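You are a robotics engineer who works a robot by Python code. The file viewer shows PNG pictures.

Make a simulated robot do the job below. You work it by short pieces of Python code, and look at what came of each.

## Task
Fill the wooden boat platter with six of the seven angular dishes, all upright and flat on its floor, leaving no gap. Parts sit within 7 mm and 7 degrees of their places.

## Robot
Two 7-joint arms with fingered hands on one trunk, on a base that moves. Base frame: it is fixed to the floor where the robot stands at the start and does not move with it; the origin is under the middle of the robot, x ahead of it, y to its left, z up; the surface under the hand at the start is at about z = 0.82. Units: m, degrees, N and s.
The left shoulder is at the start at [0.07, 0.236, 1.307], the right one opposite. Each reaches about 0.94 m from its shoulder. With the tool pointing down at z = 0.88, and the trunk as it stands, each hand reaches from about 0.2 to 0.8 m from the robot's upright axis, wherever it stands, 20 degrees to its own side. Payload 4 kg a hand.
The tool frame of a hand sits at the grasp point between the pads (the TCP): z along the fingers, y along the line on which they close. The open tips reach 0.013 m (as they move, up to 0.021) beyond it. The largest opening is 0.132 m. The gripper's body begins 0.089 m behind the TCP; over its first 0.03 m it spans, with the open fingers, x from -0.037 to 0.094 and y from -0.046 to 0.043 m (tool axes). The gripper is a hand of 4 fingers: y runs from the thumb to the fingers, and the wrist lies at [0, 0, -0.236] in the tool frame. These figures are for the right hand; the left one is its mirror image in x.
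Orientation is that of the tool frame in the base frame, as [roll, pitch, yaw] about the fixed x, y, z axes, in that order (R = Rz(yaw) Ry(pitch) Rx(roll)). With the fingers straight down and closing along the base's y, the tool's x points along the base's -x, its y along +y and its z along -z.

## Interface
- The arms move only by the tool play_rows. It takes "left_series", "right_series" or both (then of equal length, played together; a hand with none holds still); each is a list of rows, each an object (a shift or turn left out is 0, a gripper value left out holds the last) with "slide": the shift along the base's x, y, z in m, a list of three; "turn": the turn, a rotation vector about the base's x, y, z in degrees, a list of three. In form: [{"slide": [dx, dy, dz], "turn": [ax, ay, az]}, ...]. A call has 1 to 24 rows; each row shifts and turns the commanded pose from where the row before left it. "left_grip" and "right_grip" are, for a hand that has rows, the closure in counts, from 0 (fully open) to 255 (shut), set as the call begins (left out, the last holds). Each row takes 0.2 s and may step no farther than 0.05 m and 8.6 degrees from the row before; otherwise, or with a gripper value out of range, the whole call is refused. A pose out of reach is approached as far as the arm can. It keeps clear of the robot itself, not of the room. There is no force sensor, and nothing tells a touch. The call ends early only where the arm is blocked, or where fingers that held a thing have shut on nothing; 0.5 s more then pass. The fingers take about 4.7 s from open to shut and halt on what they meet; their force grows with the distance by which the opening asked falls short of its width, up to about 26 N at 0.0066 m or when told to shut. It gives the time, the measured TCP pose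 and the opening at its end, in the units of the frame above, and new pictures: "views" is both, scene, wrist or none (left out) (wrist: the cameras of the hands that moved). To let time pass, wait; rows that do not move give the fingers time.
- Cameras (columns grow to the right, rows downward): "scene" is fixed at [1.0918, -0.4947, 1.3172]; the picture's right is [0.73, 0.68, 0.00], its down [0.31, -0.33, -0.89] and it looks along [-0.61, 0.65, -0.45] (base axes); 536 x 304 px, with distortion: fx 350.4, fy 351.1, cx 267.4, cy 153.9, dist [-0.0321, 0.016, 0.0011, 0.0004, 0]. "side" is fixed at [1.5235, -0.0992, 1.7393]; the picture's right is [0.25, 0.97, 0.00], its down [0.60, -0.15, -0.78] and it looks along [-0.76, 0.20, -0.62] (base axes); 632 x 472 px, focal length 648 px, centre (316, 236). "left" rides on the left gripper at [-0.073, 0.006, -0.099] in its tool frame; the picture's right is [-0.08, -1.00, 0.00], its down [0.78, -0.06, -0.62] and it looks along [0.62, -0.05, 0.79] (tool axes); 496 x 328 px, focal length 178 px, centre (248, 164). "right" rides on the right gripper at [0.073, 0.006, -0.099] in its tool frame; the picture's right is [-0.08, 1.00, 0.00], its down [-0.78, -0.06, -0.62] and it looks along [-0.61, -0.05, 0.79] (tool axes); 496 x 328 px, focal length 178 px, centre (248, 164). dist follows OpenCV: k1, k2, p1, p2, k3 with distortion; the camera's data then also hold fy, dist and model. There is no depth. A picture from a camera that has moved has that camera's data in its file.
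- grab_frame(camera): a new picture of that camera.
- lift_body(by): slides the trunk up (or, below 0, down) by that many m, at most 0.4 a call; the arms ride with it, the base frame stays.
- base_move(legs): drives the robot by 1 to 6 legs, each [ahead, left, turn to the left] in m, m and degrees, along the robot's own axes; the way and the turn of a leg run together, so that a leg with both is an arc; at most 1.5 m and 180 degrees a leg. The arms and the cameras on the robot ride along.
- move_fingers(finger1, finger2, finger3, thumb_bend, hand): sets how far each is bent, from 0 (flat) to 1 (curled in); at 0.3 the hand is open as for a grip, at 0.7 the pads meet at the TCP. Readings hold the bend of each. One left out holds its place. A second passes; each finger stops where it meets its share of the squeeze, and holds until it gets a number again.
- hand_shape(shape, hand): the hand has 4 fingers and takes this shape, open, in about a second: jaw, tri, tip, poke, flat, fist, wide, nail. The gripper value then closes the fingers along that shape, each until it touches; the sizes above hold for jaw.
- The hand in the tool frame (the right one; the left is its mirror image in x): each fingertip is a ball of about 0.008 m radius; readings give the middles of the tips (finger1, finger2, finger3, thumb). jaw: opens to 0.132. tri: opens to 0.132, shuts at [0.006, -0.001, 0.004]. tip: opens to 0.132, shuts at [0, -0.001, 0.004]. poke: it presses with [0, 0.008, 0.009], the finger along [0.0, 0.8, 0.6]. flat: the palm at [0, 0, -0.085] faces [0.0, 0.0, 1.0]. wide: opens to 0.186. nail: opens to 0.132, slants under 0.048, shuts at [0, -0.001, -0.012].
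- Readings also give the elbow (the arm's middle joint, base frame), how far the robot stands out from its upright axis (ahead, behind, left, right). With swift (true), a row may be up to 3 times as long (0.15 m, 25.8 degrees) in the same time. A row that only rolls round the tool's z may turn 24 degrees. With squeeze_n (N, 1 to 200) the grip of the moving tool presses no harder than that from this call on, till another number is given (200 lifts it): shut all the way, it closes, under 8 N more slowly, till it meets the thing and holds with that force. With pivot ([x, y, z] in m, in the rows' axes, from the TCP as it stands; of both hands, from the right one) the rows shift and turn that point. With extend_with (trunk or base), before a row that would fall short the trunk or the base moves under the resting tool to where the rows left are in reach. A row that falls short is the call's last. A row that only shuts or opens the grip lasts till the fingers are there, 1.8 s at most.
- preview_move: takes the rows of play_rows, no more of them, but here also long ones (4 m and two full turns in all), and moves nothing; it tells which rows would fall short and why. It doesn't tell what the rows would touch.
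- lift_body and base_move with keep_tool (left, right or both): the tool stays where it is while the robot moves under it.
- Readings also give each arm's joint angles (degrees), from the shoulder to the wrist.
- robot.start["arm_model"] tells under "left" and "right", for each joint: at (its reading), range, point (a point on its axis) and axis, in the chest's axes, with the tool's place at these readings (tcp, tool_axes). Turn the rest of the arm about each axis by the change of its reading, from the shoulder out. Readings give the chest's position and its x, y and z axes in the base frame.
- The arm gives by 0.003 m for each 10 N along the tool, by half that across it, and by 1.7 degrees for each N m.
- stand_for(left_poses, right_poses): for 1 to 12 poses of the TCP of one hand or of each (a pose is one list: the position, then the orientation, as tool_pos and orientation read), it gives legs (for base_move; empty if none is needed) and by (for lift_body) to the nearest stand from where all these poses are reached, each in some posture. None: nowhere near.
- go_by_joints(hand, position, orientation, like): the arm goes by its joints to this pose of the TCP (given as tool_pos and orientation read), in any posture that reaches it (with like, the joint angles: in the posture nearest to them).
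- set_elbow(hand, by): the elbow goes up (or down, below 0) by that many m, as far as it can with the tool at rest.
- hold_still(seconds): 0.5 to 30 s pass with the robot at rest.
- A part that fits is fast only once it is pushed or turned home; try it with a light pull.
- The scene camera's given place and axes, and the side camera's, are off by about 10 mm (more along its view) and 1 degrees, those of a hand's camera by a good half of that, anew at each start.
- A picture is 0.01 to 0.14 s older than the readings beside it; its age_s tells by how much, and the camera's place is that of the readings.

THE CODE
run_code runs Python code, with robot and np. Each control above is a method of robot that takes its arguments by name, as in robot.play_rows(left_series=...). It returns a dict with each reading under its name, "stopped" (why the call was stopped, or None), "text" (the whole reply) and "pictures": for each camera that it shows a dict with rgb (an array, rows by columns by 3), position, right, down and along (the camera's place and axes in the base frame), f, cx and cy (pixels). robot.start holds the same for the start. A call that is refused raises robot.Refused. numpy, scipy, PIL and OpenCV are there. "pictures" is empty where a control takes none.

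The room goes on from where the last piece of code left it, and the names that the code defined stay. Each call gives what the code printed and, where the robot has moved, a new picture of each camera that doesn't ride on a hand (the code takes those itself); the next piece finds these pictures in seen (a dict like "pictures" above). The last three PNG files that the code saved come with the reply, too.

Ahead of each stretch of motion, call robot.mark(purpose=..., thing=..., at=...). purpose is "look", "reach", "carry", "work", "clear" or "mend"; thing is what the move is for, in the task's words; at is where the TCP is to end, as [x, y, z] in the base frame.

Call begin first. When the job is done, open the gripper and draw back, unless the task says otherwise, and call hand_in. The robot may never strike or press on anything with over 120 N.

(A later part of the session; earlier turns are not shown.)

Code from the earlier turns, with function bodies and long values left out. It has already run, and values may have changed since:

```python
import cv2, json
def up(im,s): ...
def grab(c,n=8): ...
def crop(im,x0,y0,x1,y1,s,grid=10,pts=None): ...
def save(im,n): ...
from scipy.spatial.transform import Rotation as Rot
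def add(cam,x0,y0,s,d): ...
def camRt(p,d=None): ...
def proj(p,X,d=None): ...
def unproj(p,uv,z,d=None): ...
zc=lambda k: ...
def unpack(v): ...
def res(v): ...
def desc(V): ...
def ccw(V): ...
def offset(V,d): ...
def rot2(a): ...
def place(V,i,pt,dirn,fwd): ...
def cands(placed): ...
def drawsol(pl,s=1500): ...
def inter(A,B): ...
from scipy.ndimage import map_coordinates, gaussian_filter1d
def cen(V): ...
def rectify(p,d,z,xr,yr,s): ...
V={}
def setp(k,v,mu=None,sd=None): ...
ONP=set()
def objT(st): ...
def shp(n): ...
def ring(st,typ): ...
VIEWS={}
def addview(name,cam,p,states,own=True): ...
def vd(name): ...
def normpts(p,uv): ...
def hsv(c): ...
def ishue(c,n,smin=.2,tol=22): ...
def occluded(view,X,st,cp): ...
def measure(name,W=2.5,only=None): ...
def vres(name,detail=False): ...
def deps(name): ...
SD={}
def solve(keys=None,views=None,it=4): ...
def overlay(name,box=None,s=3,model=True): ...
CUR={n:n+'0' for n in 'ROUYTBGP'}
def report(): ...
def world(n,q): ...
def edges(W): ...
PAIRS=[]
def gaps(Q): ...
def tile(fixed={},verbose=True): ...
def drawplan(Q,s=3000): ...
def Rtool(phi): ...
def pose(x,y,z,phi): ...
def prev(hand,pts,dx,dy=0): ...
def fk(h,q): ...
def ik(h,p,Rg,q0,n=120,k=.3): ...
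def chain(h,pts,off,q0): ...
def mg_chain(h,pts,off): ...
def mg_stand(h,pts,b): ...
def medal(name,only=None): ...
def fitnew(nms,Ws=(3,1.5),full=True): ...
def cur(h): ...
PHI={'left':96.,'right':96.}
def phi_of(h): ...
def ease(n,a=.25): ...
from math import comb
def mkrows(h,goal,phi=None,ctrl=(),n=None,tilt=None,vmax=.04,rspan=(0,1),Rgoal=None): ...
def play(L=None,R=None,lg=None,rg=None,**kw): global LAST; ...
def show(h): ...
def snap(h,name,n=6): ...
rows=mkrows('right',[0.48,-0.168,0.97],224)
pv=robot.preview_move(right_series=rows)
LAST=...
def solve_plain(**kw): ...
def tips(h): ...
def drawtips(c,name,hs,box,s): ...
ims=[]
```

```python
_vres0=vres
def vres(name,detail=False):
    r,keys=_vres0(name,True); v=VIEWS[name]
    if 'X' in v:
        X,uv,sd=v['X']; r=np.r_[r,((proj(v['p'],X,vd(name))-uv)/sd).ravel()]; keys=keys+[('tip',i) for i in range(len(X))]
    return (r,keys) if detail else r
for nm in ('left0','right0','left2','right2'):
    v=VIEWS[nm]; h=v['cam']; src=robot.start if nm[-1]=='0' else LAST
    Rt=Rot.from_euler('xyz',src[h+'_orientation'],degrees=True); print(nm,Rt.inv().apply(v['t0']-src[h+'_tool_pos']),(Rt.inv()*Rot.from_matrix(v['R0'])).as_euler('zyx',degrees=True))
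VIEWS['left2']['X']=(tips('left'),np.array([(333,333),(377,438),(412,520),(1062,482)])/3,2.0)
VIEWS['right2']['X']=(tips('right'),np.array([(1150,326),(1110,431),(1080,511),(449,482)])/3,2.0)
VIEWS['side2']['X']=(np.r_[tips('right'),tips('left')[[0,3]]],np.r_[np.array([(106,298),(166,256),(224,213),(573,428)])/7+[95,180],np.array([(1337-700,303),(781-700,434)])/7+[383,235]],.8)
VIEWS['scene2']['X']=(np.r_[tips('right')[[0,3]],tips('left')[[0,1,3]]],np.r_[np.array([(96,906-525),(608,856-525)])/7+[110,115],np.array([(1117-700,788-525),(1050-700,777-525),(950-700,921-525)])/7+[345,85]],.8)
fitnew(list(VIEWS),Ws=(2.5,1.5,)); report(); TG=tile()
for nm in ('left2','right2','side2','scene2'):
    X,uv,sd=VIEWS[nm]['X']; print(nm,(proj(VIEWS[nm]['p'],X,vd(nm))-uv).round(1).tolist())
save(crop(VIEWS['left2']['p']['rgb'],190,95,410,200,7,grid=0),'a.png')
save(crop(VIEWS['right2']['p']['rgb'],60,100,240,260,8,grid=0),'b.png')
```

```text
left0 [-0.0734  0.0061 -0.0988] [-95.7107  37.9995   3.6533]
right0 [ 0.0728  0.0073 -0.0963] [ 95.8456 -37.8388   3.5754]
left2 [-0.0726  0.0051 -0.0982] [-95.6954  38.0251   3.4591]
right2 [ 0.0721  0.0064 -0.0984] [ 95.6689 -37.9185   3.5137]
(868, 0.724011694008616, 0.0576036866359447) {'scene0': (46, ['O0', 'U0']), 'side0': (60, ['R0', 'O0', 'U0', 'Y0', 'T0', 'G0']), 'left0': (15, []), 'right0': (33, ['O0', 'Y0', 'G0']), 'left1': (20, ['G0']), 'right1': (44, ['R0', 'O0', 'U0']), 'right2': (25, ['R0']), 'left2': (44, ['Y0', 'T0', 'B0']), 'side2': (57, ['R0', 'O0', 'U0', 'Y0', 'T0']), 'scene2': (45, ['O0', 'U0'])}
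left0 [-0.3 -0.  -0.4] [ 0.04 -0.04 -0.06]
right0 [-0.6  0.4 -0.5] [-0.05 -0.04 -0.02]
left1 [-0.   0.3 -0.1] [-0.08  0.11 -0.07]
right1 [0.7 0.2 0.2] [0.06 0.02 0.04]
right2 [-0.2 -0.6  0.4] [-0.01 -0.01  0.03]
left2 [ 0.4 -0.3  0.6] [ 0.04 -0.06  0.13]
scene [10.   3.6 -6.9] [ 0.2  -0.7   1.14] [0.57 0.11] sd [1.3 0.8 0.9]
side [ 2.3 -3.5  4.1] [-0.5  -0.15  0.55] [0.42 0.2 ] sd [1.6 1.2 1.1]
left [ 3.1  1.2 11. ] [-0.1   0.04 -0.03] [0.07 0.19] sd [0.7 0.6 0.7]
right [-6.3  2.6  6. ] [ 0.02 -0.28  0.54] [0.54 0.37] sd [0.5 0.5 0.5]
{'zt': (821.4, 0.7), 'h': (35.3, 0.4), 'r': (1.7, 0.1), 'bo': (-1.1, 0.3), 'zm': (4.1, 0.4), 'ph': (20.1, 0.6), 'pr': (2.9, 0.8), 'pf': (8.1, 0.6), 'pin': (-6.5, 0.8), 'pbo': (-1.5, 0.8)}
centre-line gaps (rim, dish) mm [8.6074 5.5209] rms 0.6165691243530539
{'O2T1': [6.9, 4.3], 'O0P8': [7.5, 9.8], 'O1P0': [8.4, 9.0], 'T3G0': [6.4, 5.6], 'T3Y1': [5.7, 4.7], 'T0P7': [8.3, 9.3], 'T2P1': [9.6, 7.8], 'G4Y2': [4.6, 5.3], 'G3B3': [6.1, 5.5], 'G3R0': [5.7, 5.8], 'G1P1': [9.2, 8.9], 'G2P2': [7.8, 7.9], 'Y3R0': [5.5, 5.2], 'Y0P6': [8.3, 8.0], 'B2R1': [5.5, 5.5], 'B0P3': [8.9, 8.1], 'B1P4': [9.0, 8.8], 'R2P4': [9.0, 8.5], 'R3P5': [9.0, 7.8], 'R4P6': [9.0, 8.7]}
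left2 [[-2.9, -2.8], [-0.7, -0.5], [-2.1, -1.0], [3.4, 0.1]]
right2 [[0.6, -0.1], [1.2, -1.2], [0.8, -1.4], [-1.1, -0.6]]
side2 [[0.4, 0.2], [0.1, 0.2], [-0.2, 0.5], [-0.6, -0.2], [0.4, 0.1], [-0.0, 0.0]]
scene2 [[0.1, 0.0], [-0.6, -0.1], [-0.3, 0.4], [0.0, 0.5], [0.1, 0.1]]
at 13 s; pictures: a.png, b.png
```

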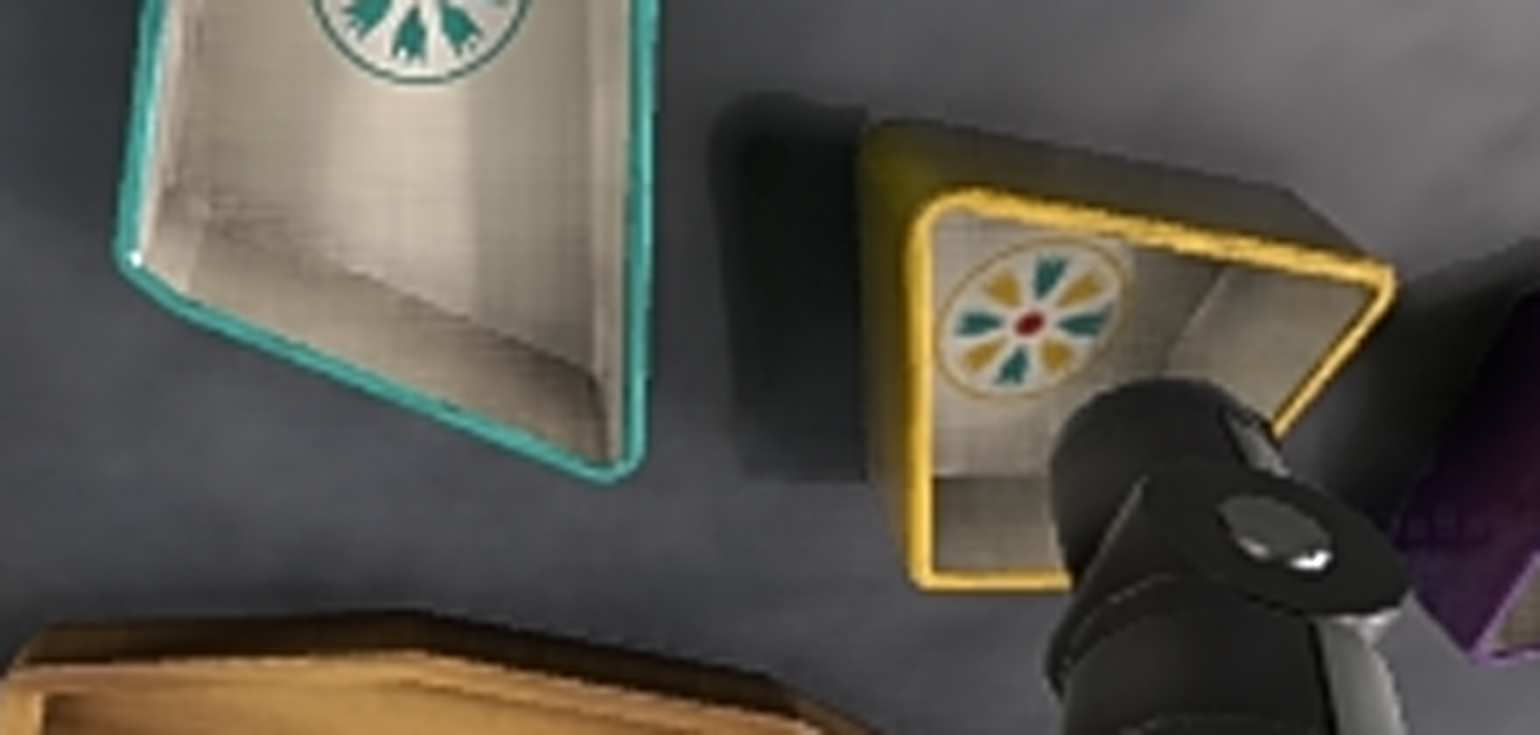

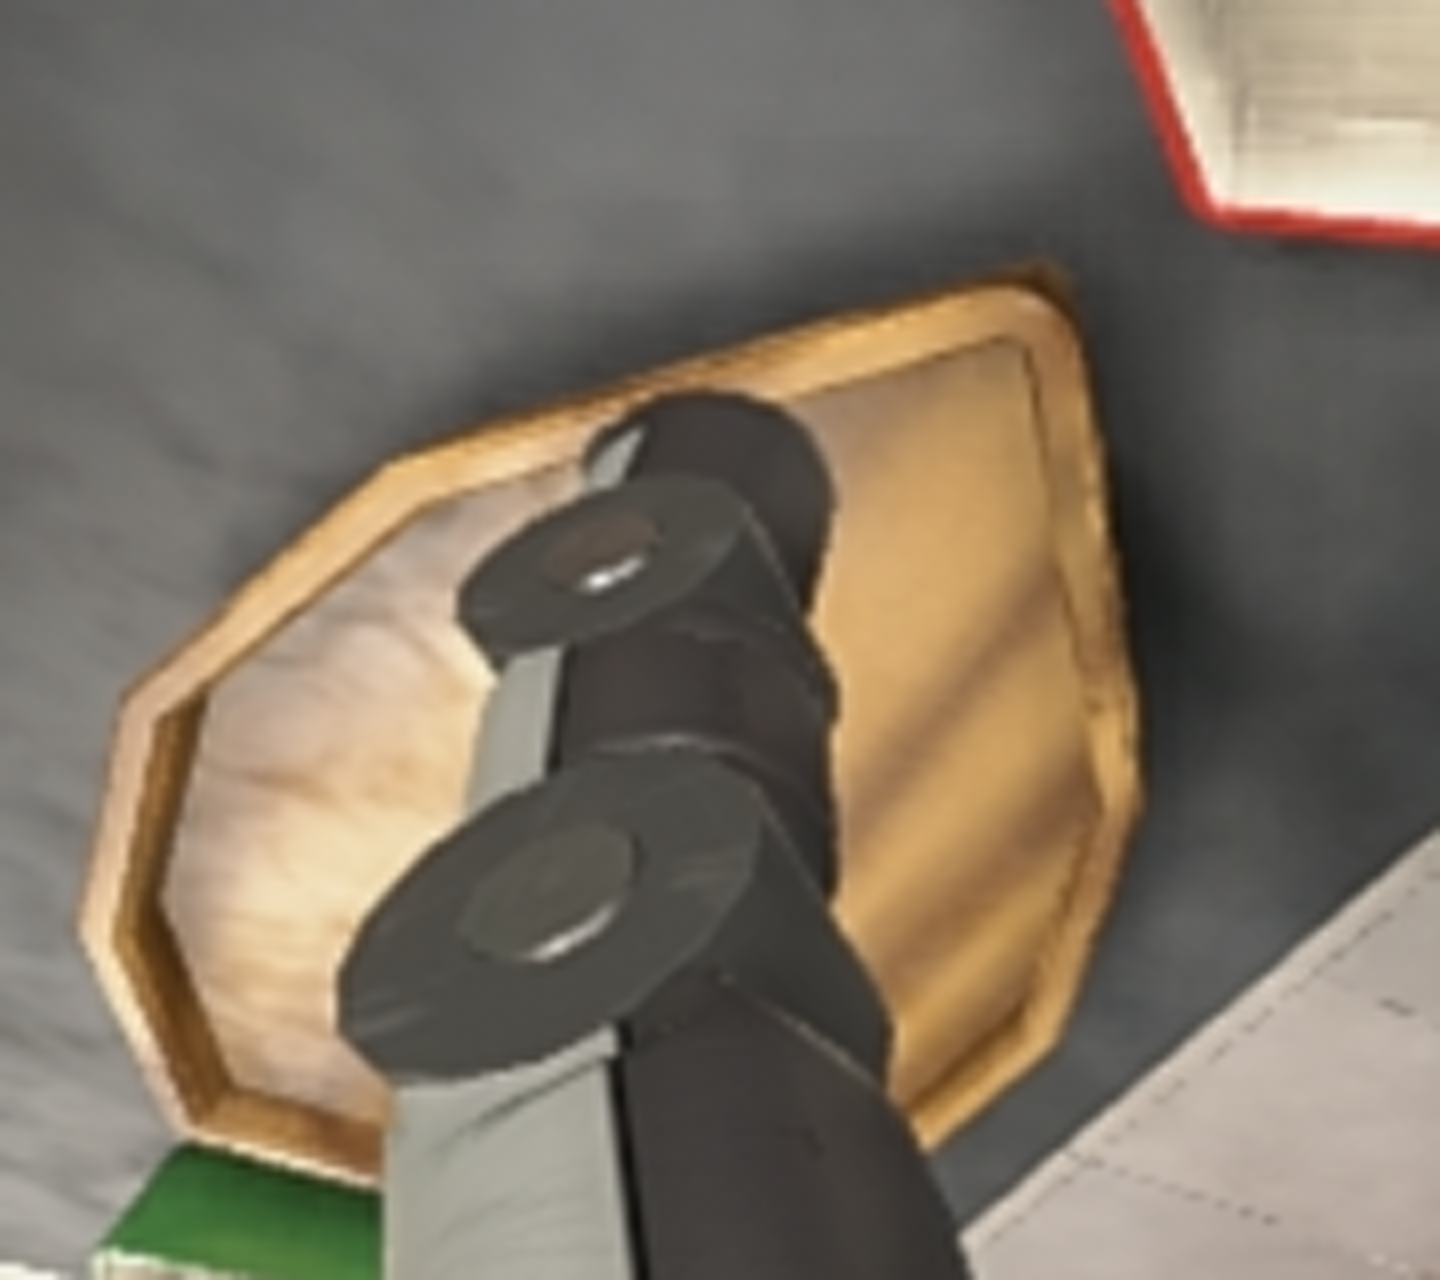

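```python
import inspect
# teal gets its short fifth side
S=shp('T').copy(); e=(S[1]-S[0])/np.linalg.norm(S[1]-S[0]); e1=(S[2]-S[1])/np.linalg.norm(S[2]-S[1])
S=np.array([S[0],S[1]-.012*e,S[1]+.0035*e1,S[2],S[3]]); setp('sh_T',S,sd=np.repeat([.02,.002,.002,.02,.02],2))
PAIRS=[(a,i+(a=='T' and i>0),b,j+(b=='T' and j>0),lo,hi-(.012 if (a,i)==('T',0) else 0)) for a,i,b,j,lo,hi in PAIRS]
def measure(name,W=2.5,only=None):
    v=VIEWS[name]; p=v['p']; d=vd(name); R,cp=camRt(p,d); im=p['rgb'].astype(np.float32); H,Wd=im.shape[:2]
    for st in v['states']:
        if only and st not in only: continue
        for k in [k for k in v['E'] if k[0]==st]: del v['E'][k]
        n=st[0]; Ro,to=objT(st); up_=Ro[:,2]; sg=np.sign(desc(shp(n))[2])
        for typ in (('out','bot','fl') if n=='P' else ('in','out','bot')):
            if typ=='bot' and (st in ONP or V['pose_'+st].size==6): continue
            G=ring(st,typ)
            for i in range(len(G)):
                if (st,typ,i) in v['ban']: continue
                A,B=G[i],G[(i+1)%len(G)]; L=np.linalg.norm(B-A); e=(B-A)/L; no=sg*np.cross(e,up_)
                if L<.025: continue
                w=cp-A; w=w-e*(w@e); w/=np.linalg.norm(w); face=w@no
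                if w@up_<.15: continue
                if typ=='out' and face>(.2 if n=='P' else .0): continue
                if typ=='bot' and face<(.55 if n=='P' else .2): continue
                if typ=='fl' and face>-.25: continue
                m=np.cross(e,w); m*=np.sign(m@no)
                rr={'in':-V['r'][0],'out':V['pr'][0] if n=='P' else V['r'][0]}.get(typ,0)
                mg=.010 if n=='P' else .007
                s=np.linspace(mg,L-mg,120); X=A+s[:,None]*e+m*rr
                ok=(((X-cp)@R)[:,2]>.02)&~occluded(v,X,st,cp); uv=proj(p,X,d)
                ok&=(uv[:,0]>4)&(uv[:,0]<Wd-4)&(uv[:,1]>4)&(uv[:,1]<H-4)
                if ok.sum()<14: continue
                k_=np.where(ok)[0]; k_=k_[np.unique(np.linspace(0,len(k_)-1,48).astype(int))]
                X=X[k_]; s=s[k_]; uv=uv[k_]
                tg=proj(p,X+e*1e-4,d)-uv; tg/=np.linalg.norm(tg,axis=1)[:,None]
                nr=np.c_[tg[:,1],-tg[:,0]]; dm=((proj(p,X+m*1e-3,d)-uv)*nr).sum(1); nr*=np.sign(dm)[:,None]; ppm=np.abs(dm)
                o=np.arange(-W-2.5,W+2.51,.25); Q=uv[:,None]+o[None,:,None]*nr[:,None]-.5
                pr=np.mean([np.stack([map_coordinates(im[...,c],[Q[...,1]+k*tg[:,1:2],Q[...,0]+k*tg[:,0:1]],order=1,mode='nearest') for c in range(3)],-1) for k in(-1,0,1)],0)
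                if typ=='in': f=pr.min(-1)-(.5*pr.max(-1) if n in 'YO' else 0)
                elif typ=='fl': f=pr[...,0]
                elif n=='P': f=pr[...,0]-.5*pr[...,2] if typ=='out' else pr[...,0]-pr[...,2]*1.3
                else: f=pr.max(-1)-pr.min(-1)*(.5 if typ=='out' else 1.0)
                g=-gaussian_filter1d(f,2,axis=1,order=1)*4
                j=np.argmax(g[:,10:-10],1)+10; ar=np.arange(len(j)); g0,g1,g2=g[ar,j-1],g[ar,j],g[ar,j+1]
                ok=(g1>=g0)&(g1>=g2)&(g1>(6 if typ!='in' else 8))
                off=o[j]+.25*.5*(g0-g2)/(g0-2*g1+g2-1e-9)
                ci,co=pr[ar,j-5],pr[ar,j+5]
                if typ=='in':
                    hi=hsv(pr[ar,j-9]); ok&=ishue(co,n,.25 if n in 'YOR' else .15,35)&(hi[:,1]<.42)&(hi[:,2]>.22)&(co.max(1)-co.min(1)>14)
                elif typ=='fl': ok&=ishue(ci,n)&ishue(co,n)
                else: ok&=ishue(ci,n,.2,30)&(hsv(pr[ar,j+9])[:,1]<.3)&(hsv(pr[ar,j+9])[:,2]<.62)
                if ok.sum()<8: continue
                a=((uv-uv[0])@tg[len(tg)//2])[ok]; of=off[ok]; best=None; th=.3+.1*ppm.mean()
                ii,jj=np.triu_indices(len(a),4); sl=(of[jj]-of[ii])/(a[jj]-a[ii]); er=np.abs(of[None]-of[ii,None]-sl[:,None]*(a[None]-a[ii,None]))
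                inl=er[np.argmin(np.minimum(er,th).sum(1)+100*(np.abs(sl)>.04+.02*W))]<th
                if inl.sum()<8 or inl.sum()<.5*len(a) or np.ptp(a[inl])<5: continue
                cf=np.polyfit(a[inl],of[inl],1); idx=np.where(ok)[0][inl]; sel=[int(len(idx)*.17),len(idx)-1-int(len(idx)*.17)]
                pts=np.array([uv[idx[q]]+nr[idx[q]]*np.polyval(cf,a[inl][q]) for q in sel])
                sd=np.hypot({'in':.15,'out':.2,'bot':.4,'fl':.4}[typ]*np.sqrt(1+20/np.ptp(a[inl])),ppm[idx[sel]]*{'in':.15,'out':.2,'bot':.4,'fl':.4}[typ])
                v['E'][(st,typ,i)]=dict(uv=pts,n=normpts(p,pts),ppm=ppm[idx[sel]],sd=sd,all=uv[idx]+nr[idx]*off[idx,None])
for n in VIEWS: VIEWS[n]['E']={}
fitnew(list(VIEWS),Ws=(3,1.5,)); report(); TG=tile()
for n in 'ROUYTBGP': print(n,[np.round(x,1) for x in desc(shp(n))])
def span(n,iF,iT,near,wF=.5,shift=0):
    q=V['pose_'+CUR[n]]; W=world(n,q); e,nn,L=edges(W); c=cen(W)
    y=wF*nn[iF]-(1-wF)*nn[iT]; y/=np.linalg.norm(y); x=np.array([-y[1],y[0]]); c=c+x*shift
    r=V['r'][0]+.008
    a=((W[iF]-c)@nn[iF]+r)/(y@nn[iF]); b=((W[iT]-c)@nn[iT]+r)/(y@nn[iT])
    phi=np.degrees(np.arctan2(y[1],y[0])); phi=near+(phi-near+180)%360-180
    print('gap %.1f'%((a-b-.016)*1000),'finger at %.0f of %.0f'%((c+a*y-W[iF])@e[iF]*1000,L[iF]*1000),'thumb at %.0f of %.0f'%((c+b*y-W[iT])@e[iT]*1000,L[iT]*1000))
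    return c+y*((a+b)/2+.001),phi
print(span('T',2,4,102,.6))
save(overlay('left2'),'a.png')
```

```text
(926, 0.712051694523096, 0.06587473002159827) {'scene0': (48, ['O0', 'U0']), 'side0': (62, ['R0', 'O0', 'U0', 'Y0', 'T0', 'G0']), 'left0': (16, []), 'right0': (38, ['O0', 'Y0', 'G0']), 'left1': (21, ['G0']), 'right1': (49, ['R0', 'O0', 'U0']), 'right2': (30, ['R0']), 'left2': (45, ['Y0', 'T0', 'B0']), 'side2': (61, ['R0', 'O0', 'U0', 'Y0', 'T0']), 'scene2': (48, ['O0', 'U0'])}
left0 [0.1 0.1 0.1] [-0.    0.02 -0.18]
right0 [-0.8  0.5 -0.9] [-0.06 -0.04  0.  ]
left1 [-0.2  0.  -0.3] [-0.03  0.06  0.03]
right1 [0.9 0.3 0.5] [ 0.07 -0.01  0.03]
right2 [-0.3 -0.7  0.4] [-0.01  0.02  0.02]
left2 [ 0.2 -0.1  0.3] [ 0.02 -0.08  0.14]
scene [ 9.5  2.7 -7.1] [ 0.17 -0.68  1.07] [0.36 0.38] sd [1.2 0.8 0.9]
side [ 3.9 -3.   5. ] [-0.48 -0.22  0.58] [0.35 0.48] sd [1.6 1.2 1.1]
left [ 3.5  0.7 11.6] [-0.13  0.08 -0.05] [0.16 0.39] sd [0.6 0.6 0.7]
right [-6.2  2.7  6. ] [-0.   -0.33  0.57] [0.41 0.72] sd [0.5 0.5 0.5]
{'zt': (821.5, 0.6), 'h': (35.1, 0.3), 'r': (1.6, 0.1), 'bo': (-0.7, 0.3), 'zm': (4.2, 0.4), 'ph': (20.2, 0.5), 'pr': (2.3, 0.7), 'pf': (8.4, 0.6), 'pin': (-6.7, 0.7), 'pbo': (-1.6, 0.8)}
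centre-line gaps (rim, dish) mm [8.7651 6.9527] rms 0.5437782136922752
{'O2T2': [7.4, 6.7], 'O0P8': [8.2, 9.5], 'O1P0': [9.1, 8.7], 'T4G0': [7.2, 7.0], 'T4Y1': [7.0, 6.6], 'T0P7': [8.0, 8.9], 'T3P1': [9.3, 7.6], 'G4Y2': [6.6, 8.0], 'G3B3': [7.4, 6.9], 'G3R0': [7.1, 7.1], 'G1P1': [9.4, 9.1], 'G2P2': [8.8, 8.7], 'Y3R0': [5.7, 7.7], 'Y0P6': [9.4, 9.0], 'B2R1': [6.8, 6.1], 'B0P3': [8.3, 8.1], 'B1P4': [9.1, 8.9], 'R2P4': [9.1, 9.0], 'R3P5': [8.3, 7.5], 'R4P6': [9.1, 9.1]}
R [array([111.2, 108.4,  44.1,  90. ,  43.6]), array([ 75.4,  85.5, 107.3, 109.9, 161.9]), np.float64(-94.4)]
O [array([102. , 114.4, 124.1]), array([59.9, 69.7, 50.4]), np.float64(-54.7)]
U [array([109. ,  78.2,  90.5,  78.9]), array([ 92.5,  73.6, 108.8,  85.1]), np.float64(-76.4)]
Y [array([49.7, 94.3, 94. , 75.8]), array([107.2, 102.1,  65.8,  84.9]), np.float64(-58.4)]
T [array([101.4,  12.7, 133.7,  48.2, 191.9]), array([ 57.8, 164.9, 117. , 114.1,  86.2]), np.float64(-121.7)]
B [array([ 89.8,  78.6, 107.4,  79.5]), array([ 83.6, 109.6,  73.1,  93.7]), np.float64(-75.9)]
G [array([ 88.3,  49.1,  96.1, 116.2,  96.6]), array([115.2,  92.1, 160.8,  79.6,  92.2]), np.float64(-126.1)]
P [array([139.5, 106.1, 101.8, 103. , 140.8, 103.1, 103. , 103.9, 140.2]), array([ 68.8, 162.1, 161.2, 162.7, 109.6, 109.5, 162.6, 161.4, 162.1]), np.float64(-668.9)]
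gap 83.0 finger at 47 of 134 thumb at 102 of 192
(array([0.7684, 0.2977]), np.float64(100.58344313018114))
at 13 s; pictures: a.png
```

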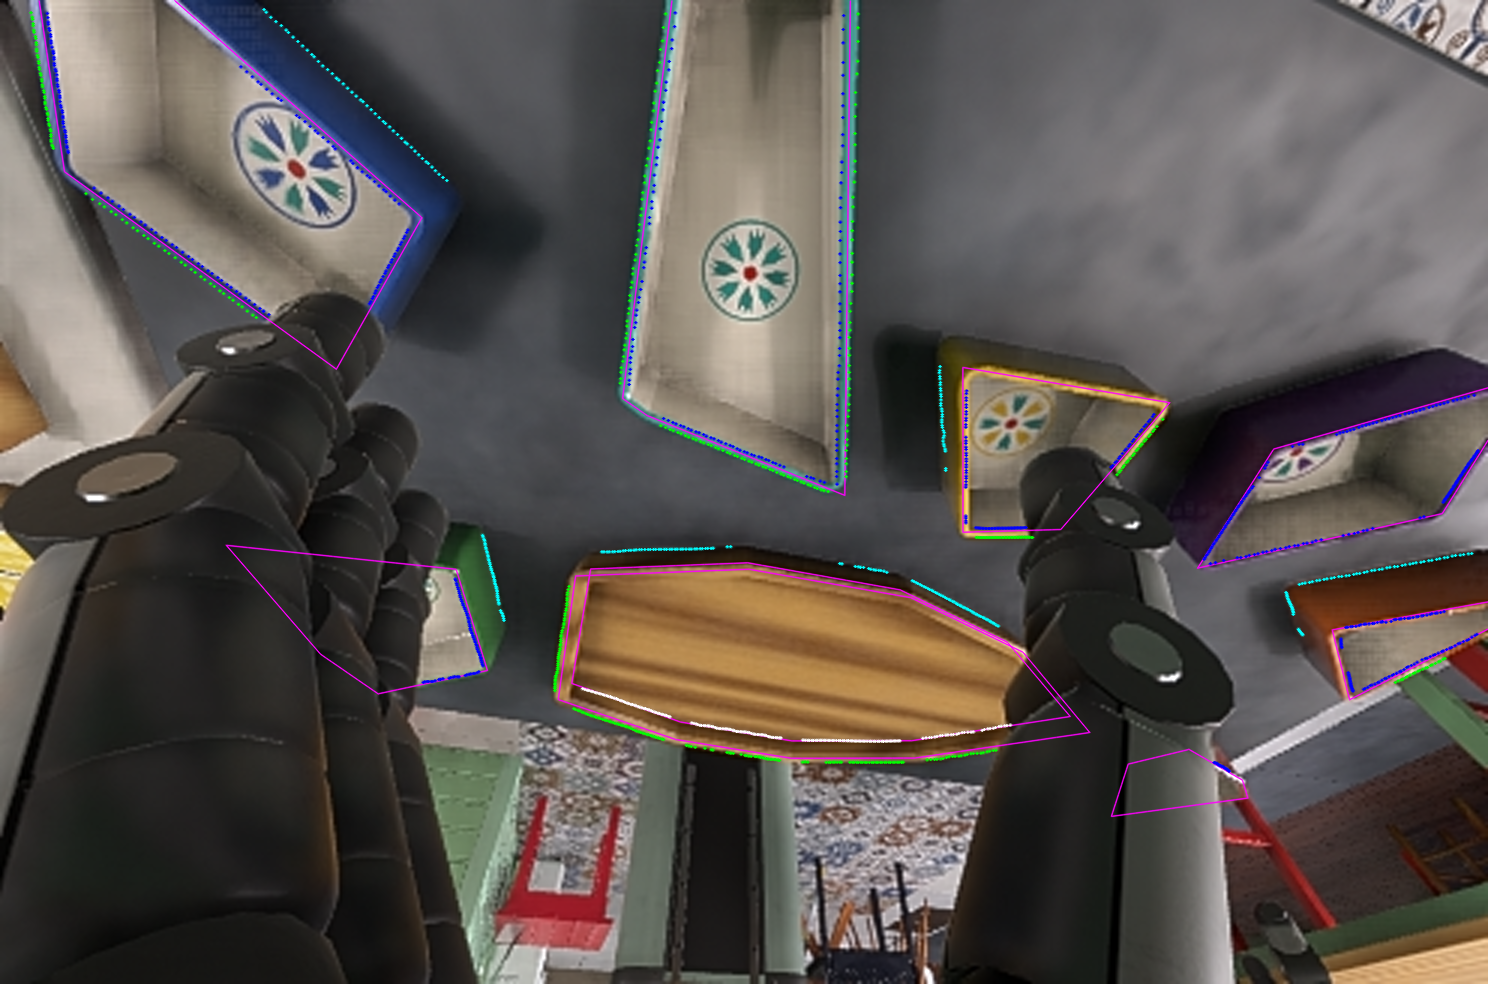

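```python
c,ph=span('T',2,4,102,.6); g=[*c,0.8565]
robot.mark(purpose='reach',thing='teal dish',at=[float(a) for a in g])
play(L=mkrows('left',g,ph,vmax=.025),lg=48)
print(LAST['left_fingertips'],LAST['left_bend'])
snap('left','left3'); save(drawtips(overlay('left3'),'left3',['left'],(0,0),3),'a.png')
```

```text
gap 83.0 finger at 47 of 134 thumb at 102 of 192
left t 14.7 [0.767, 0.2967, 0.8564] [179.8, 0.0, -169.4] phi 100.6 gap 0.1036 q [86.8, -1.6, -129.3, 37.1, -61.2, 27.8, -128.1] chest z 1.3081  
[[-0.0226, 0.061, 0.0052], [-0.0001, 0.0607, 0.0052], [0.0223, 0.0606, 0.0046], [0.0004, -0.0616, 0.0045]] [0.38, 0.38, 0.38, 0.39]
at 15 s; pictures: scene, side, a.png
```

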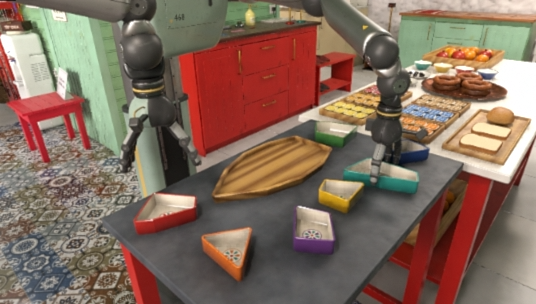

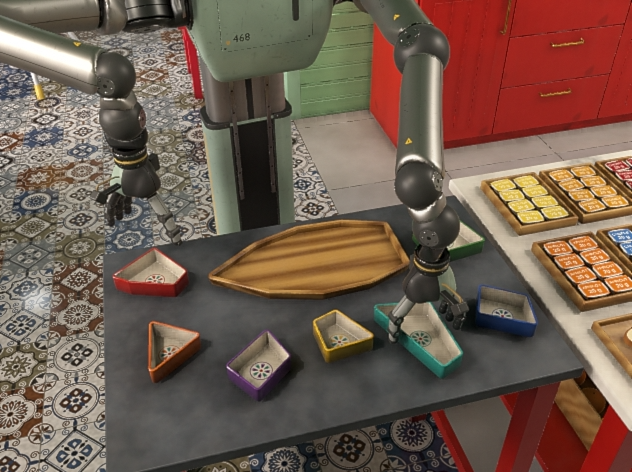

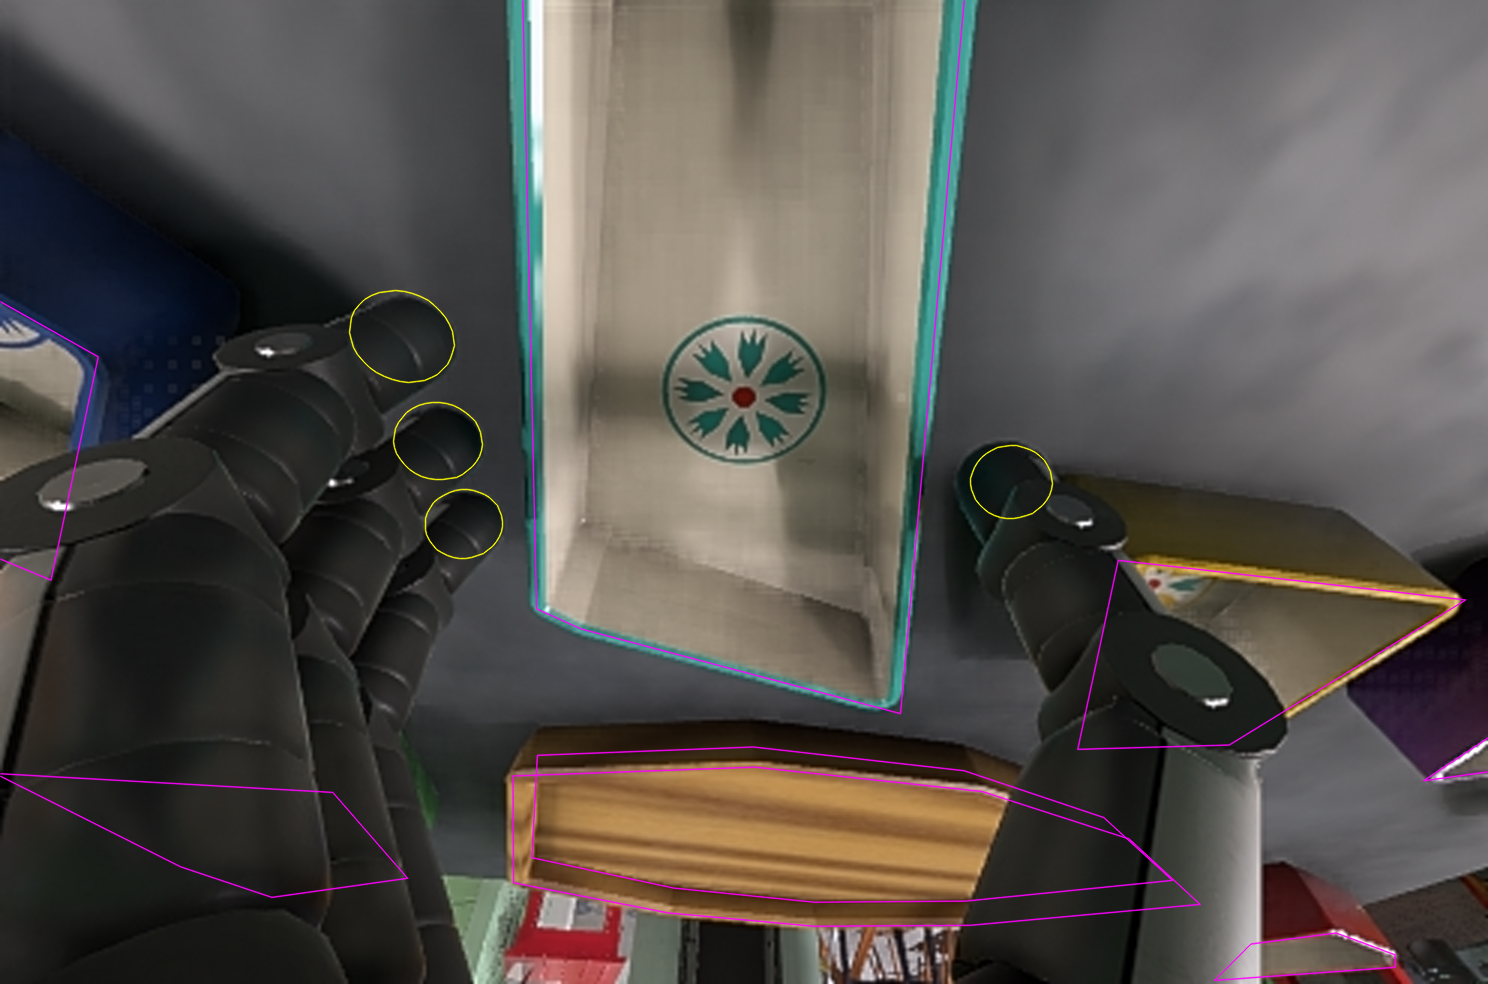

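```python
Z0=dict(slide=[0,0,0])
play(L=[dict(slide=[0,0,-.006])]+[Z0]*6,lg=255,squeeze_n=15)
print(LAST['left_fingertips'],LAST['left_bend'])
def newstate(n,q,onp=False):
    k=int(CUR[n][1:])+1; st=n+str(k); CUR[n]=st
    setp('pose_'+st,q,sd=[.02,.02,.3] if len(q)==3 else [.02]*3+[.3]*3)
    if onp: ONP.add(st)
    return st
def q6(st):
    R,t=objT(st); return np.r_[t,Rot.from_matrix(R).as_euler('xyz')]
NV=[3]
def look(cs,n=5):
    NV[0]+=1; return [snap(c,c+str(NV[0]),n if c in PHI else 2) for c in cs]
def fitpose(sts,nms,Ws=(5,3,1.5)):
    keys=['pose_'+s for s in sts]+['v_'+n for n in nms if 'v_'+n in V]
    for W in Ws:
        for n in nms: measure(n,W if VIEWS[n]['cam'] in PHI else max(1.5,W/2)); medal(n)
        o=solve(keys,nms,it=5)
    print(o,{n:(sum(k[0] in sts for k in VIEWS[n]['E']),len(VIEWS[n]['E']),list(VIEWS[n]['M'])) for n in nms})
    for s in sts:
        q=V['pose_'+s]; m=len(q)//3+1; print(s,q[:m].round(4),np.degrees(q[m:]).round(2),'sd',(SD['pose_'+s][:m]*1000).round(2),np.degrees(SD['pose_'+s][m:]).round(2))
    for n in nms:
        if 'v_'+n in V: print(n,(V['v_'+n][:3]*1000).round(1),np.degrees(V['v_'+n][3:]).round(2))
print(q6('T0'))
st=newstate('T',q6('T0')); nms=look(['left','side','scene']); fitpose([st],nms)
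save(drawtips(overlay(nms[0]),nms[0],['left'],(0,0),3),'a.png')
```

```text
left t 16.6 [0.7677, 0.2959, 0.8493] [179.9, 0.1, -169.4] phi 100.6 gap 0.0777 q [85.9, -2.4, -130.0, 35.5, -60.6, 28.4, -128.2] chest z 1.3081  
[[-0.0232, 0.0434, 0.0053], [0.0001, 0.046, 0.005], [0.0226, 0.0487, 0.0053], [0.0007, -0.0499, 0.0046]] [0.49, 0.47, 0.45, 0.46]
[0.7689 0.2995 0.8215 0.     0.     0.    ]
(266, 0.8790411900059593, 0.08270676691729323) {'left4': (6, 23, ['T1']), 'side4': (5, 56, ['R0', 'O0', 'U0', 'Y0', 'T1']), 'scene4': (2, 46, ['O0', 'U0'])}
T1 [0.7687 0.2978 0.8205] [ 0.26 -0.22  0.32] sd [0.27 0.21 0.23] [0.27 0.18 0.12]
left4 [ 0.2 -1.  -0.9] [-0.21  0.23  0.02]
at 17 s; pictures: scene, side, a.png
```

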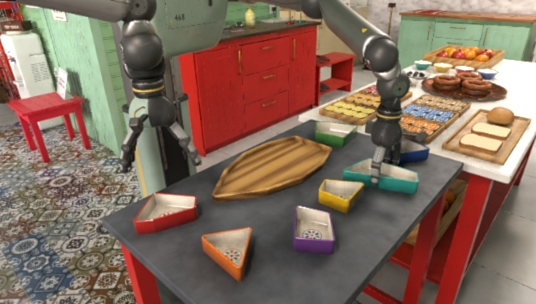

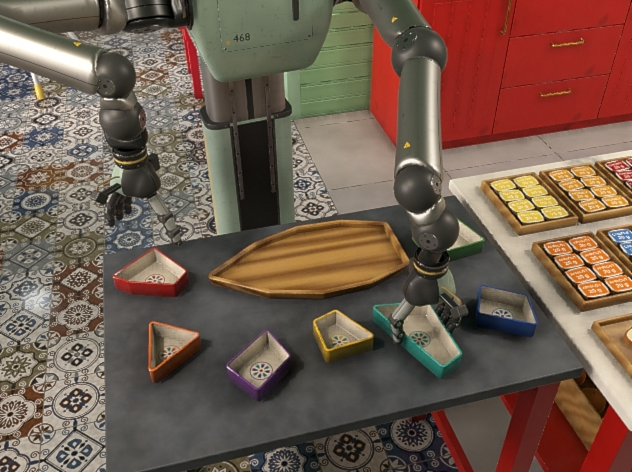

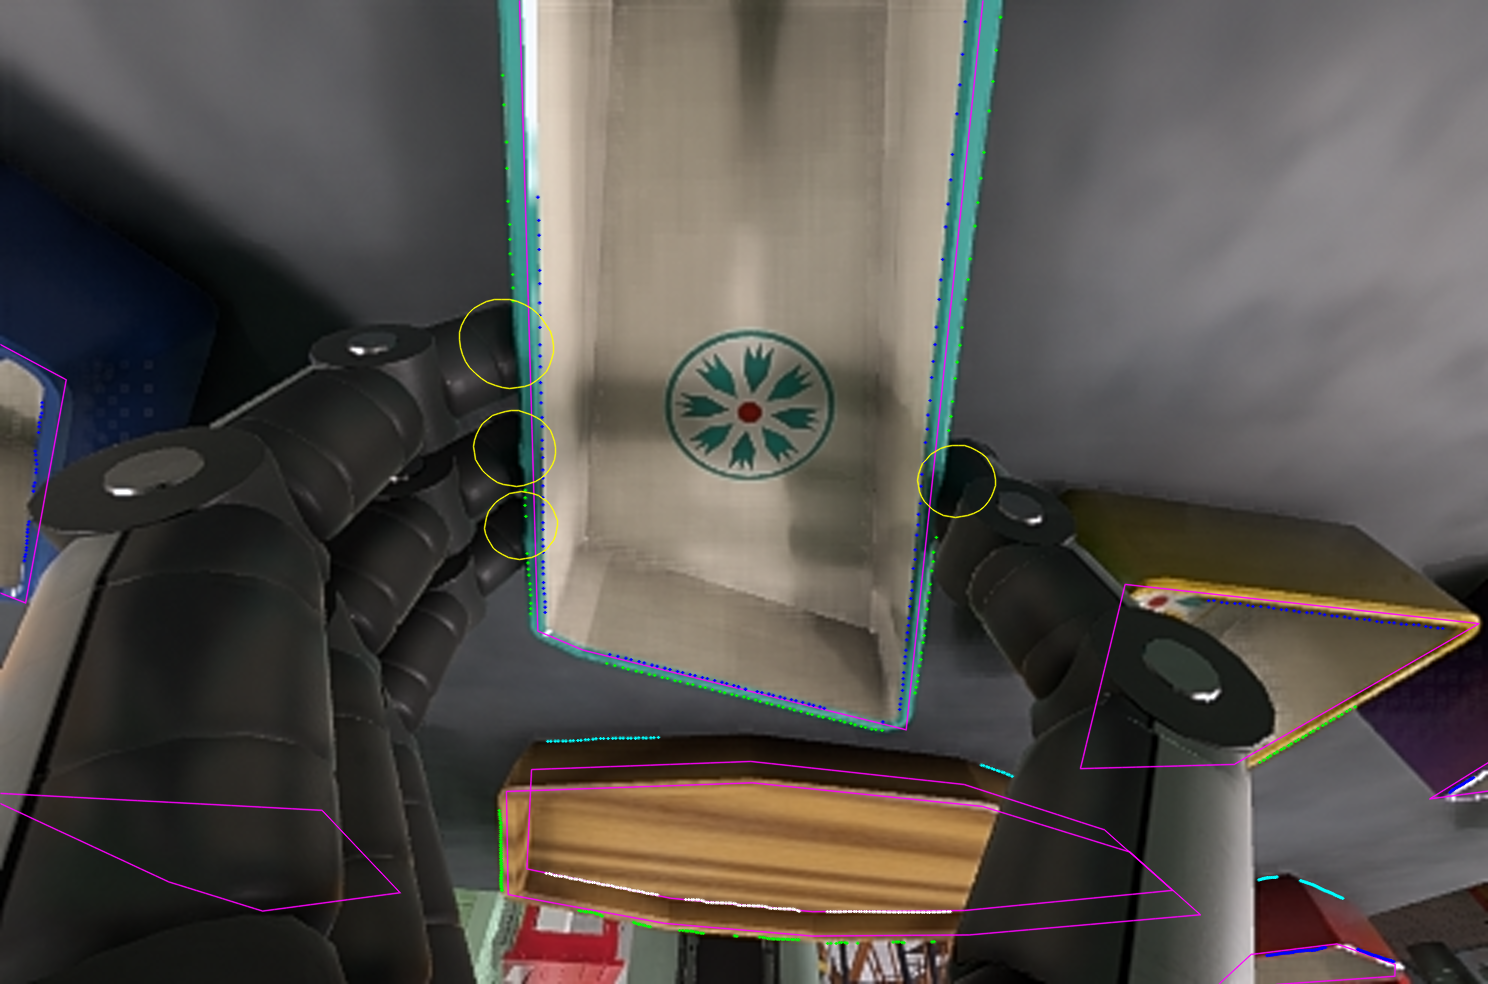

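```python
HOLD={}
def sethold(h,n):
    p,R=cur(h); Ro,to=objT(CUR[n]); HOLD[h]=(n,R.inv()*Rot.from_matrix(Ro),R.inv().apply(to-p))
    print('in hand',(HOLD[h][2]*1000).round(1),'up',np.degrees(HOLD[h][1].apply([0,0,1])[:2]).round(2))
def heldstate(h):
    n,Rh,th=HOLD[h]; p,R=cur(h); return newstate(n,np.r_[p+R.apply(th),(R*Rh).as_euler('xyz')])
def toolfor(h,q,dz):
    n,Rh,th=HOLD[h]; Rg=Rot.from_euler('z',q[2])*Rh.inv(); g=np.r_[q[:2],V['zt'][0]+V['pf'][0]+dz]-Rg.apply(th)
    y=Rg.as_matrix()[:,1]; return g,Rg,np.degrees(np.arctan2(y[1],y[0]))
def nearphi(a,near): return near+(a-near+180)%360-180
def fl(g): return [round(float(a),4) for a in g]
def checkheld(h,Ws=(5,3,1.5),img='a.png'):
    st=heldstate(h); nms=look([h,'side','scene']); fitpose([st],nms,Ws); sethold(h,st[0]); save(overlay(nms[0]),img); return nms
sethold('left','T'); th0=HOLD['left'][2].copy()
g,Rg,ph=toolfor('left',TG['T'],0)
robot.mark(purpose='carry',thing='teal dish',at=fl(g))
p=cur('left')[0]
play(L=mkrows('left',p+[-.012,-.004,.062],ctrl=[p+[0,0,.04]],n=4))
nms=checkheld('left')
if np.linalg.norm(HOLD['left'][2]-th0)<.004 and not LAST['stopped']:
    g,Rg,ph=toolfor('left',TG['T'],.028); p=cur('left')[0]
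    rows=mkrows('left',g,nearphi(ph,274),ctrl=[p+[-.04,-.02,.03],g+[.01,.01,.05]],Rgoal=Rg)
    pv=robot.preview_move(left_series=rows); print(len(rows),pv['text'])
    if pv['text'].startswith('every row'):
        play(L=rows); nms=checkheld('left',img='b.png'); print('target',TG['T'][:2],np.degrees(TG['T'][2]))
```

```text
in hand [-1.3  1.6 28.8] up [ 0.16 -0.12]
left t 17.9 [0.7556, 0.293, 0.9114] [-180.0, -0.4, -169.9] phi 100.1 gap 0.0766 q [94.3, 4.1, -123.8, 50.6, -65.5, 24.0, -125.2] chest z 1.308  
(286, 0.8611081994248136, 0.08041958041958042) {'left5': (5, 34, ['Y0', 'T2', 'B0']), 'side5': (3, 53, ['R0', 'O0', 'U0', 'Y0']), 'scene5': (3, 47, ['O0', 'U0'])}
T2 [0.7557 0.294  0.883 ] [-0.25 -0.2  -0.22] sd [0.23 0.18 0.18] [0.32 0.17 0.11]
left5 [-0.6 -0.5 -0.1] [-0.11  0.1  -0.13]
in hand [-0.5  1.  28.4] up [0.55 0.29]
23 every row is in reach
left fingertips at the last pose, as now bent (base frame): [[0.501, 0.034, 0.882], [0.525, 0.032, 0.882], [0.548, 0.029, 0.882], [0.519, 0.127, 0.883]]
left t 23.4 [0.5204, 0.0764, 0.8885] [179.9, -0.1, 3.0] phi 273.0 gap 0.0766 q [89.3, -3.7, -108.5, 93.3, -71.5, -2.1, 93.9] chest z 1.3053  
(266, 0.7890728761838457, 0.08270676691729323) {'left6': (6, 26, ['T3']), 'side6': (3, 55, ['R0', 'O0', 'U0', 'Y0', 'G0']), 'scene6': (2, 44, ['O0', 'U0'])}
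T3 [0.5201 0.0766 0.8566] [ -0.41   1.23 171.99] sd [0.23 0.23 0.28] [0.28 0.28 0.14]
left6 [ 0.2 -1.1 -1.2] [-0.12  0.15 -0.04]
in hand [-0.4 -0.3 31.9] up [-1.19  0.27]
target [0.5218 0.076 ] 172.61020418712377
at 23 s; pictures: scene, side, a.png, b.png
```

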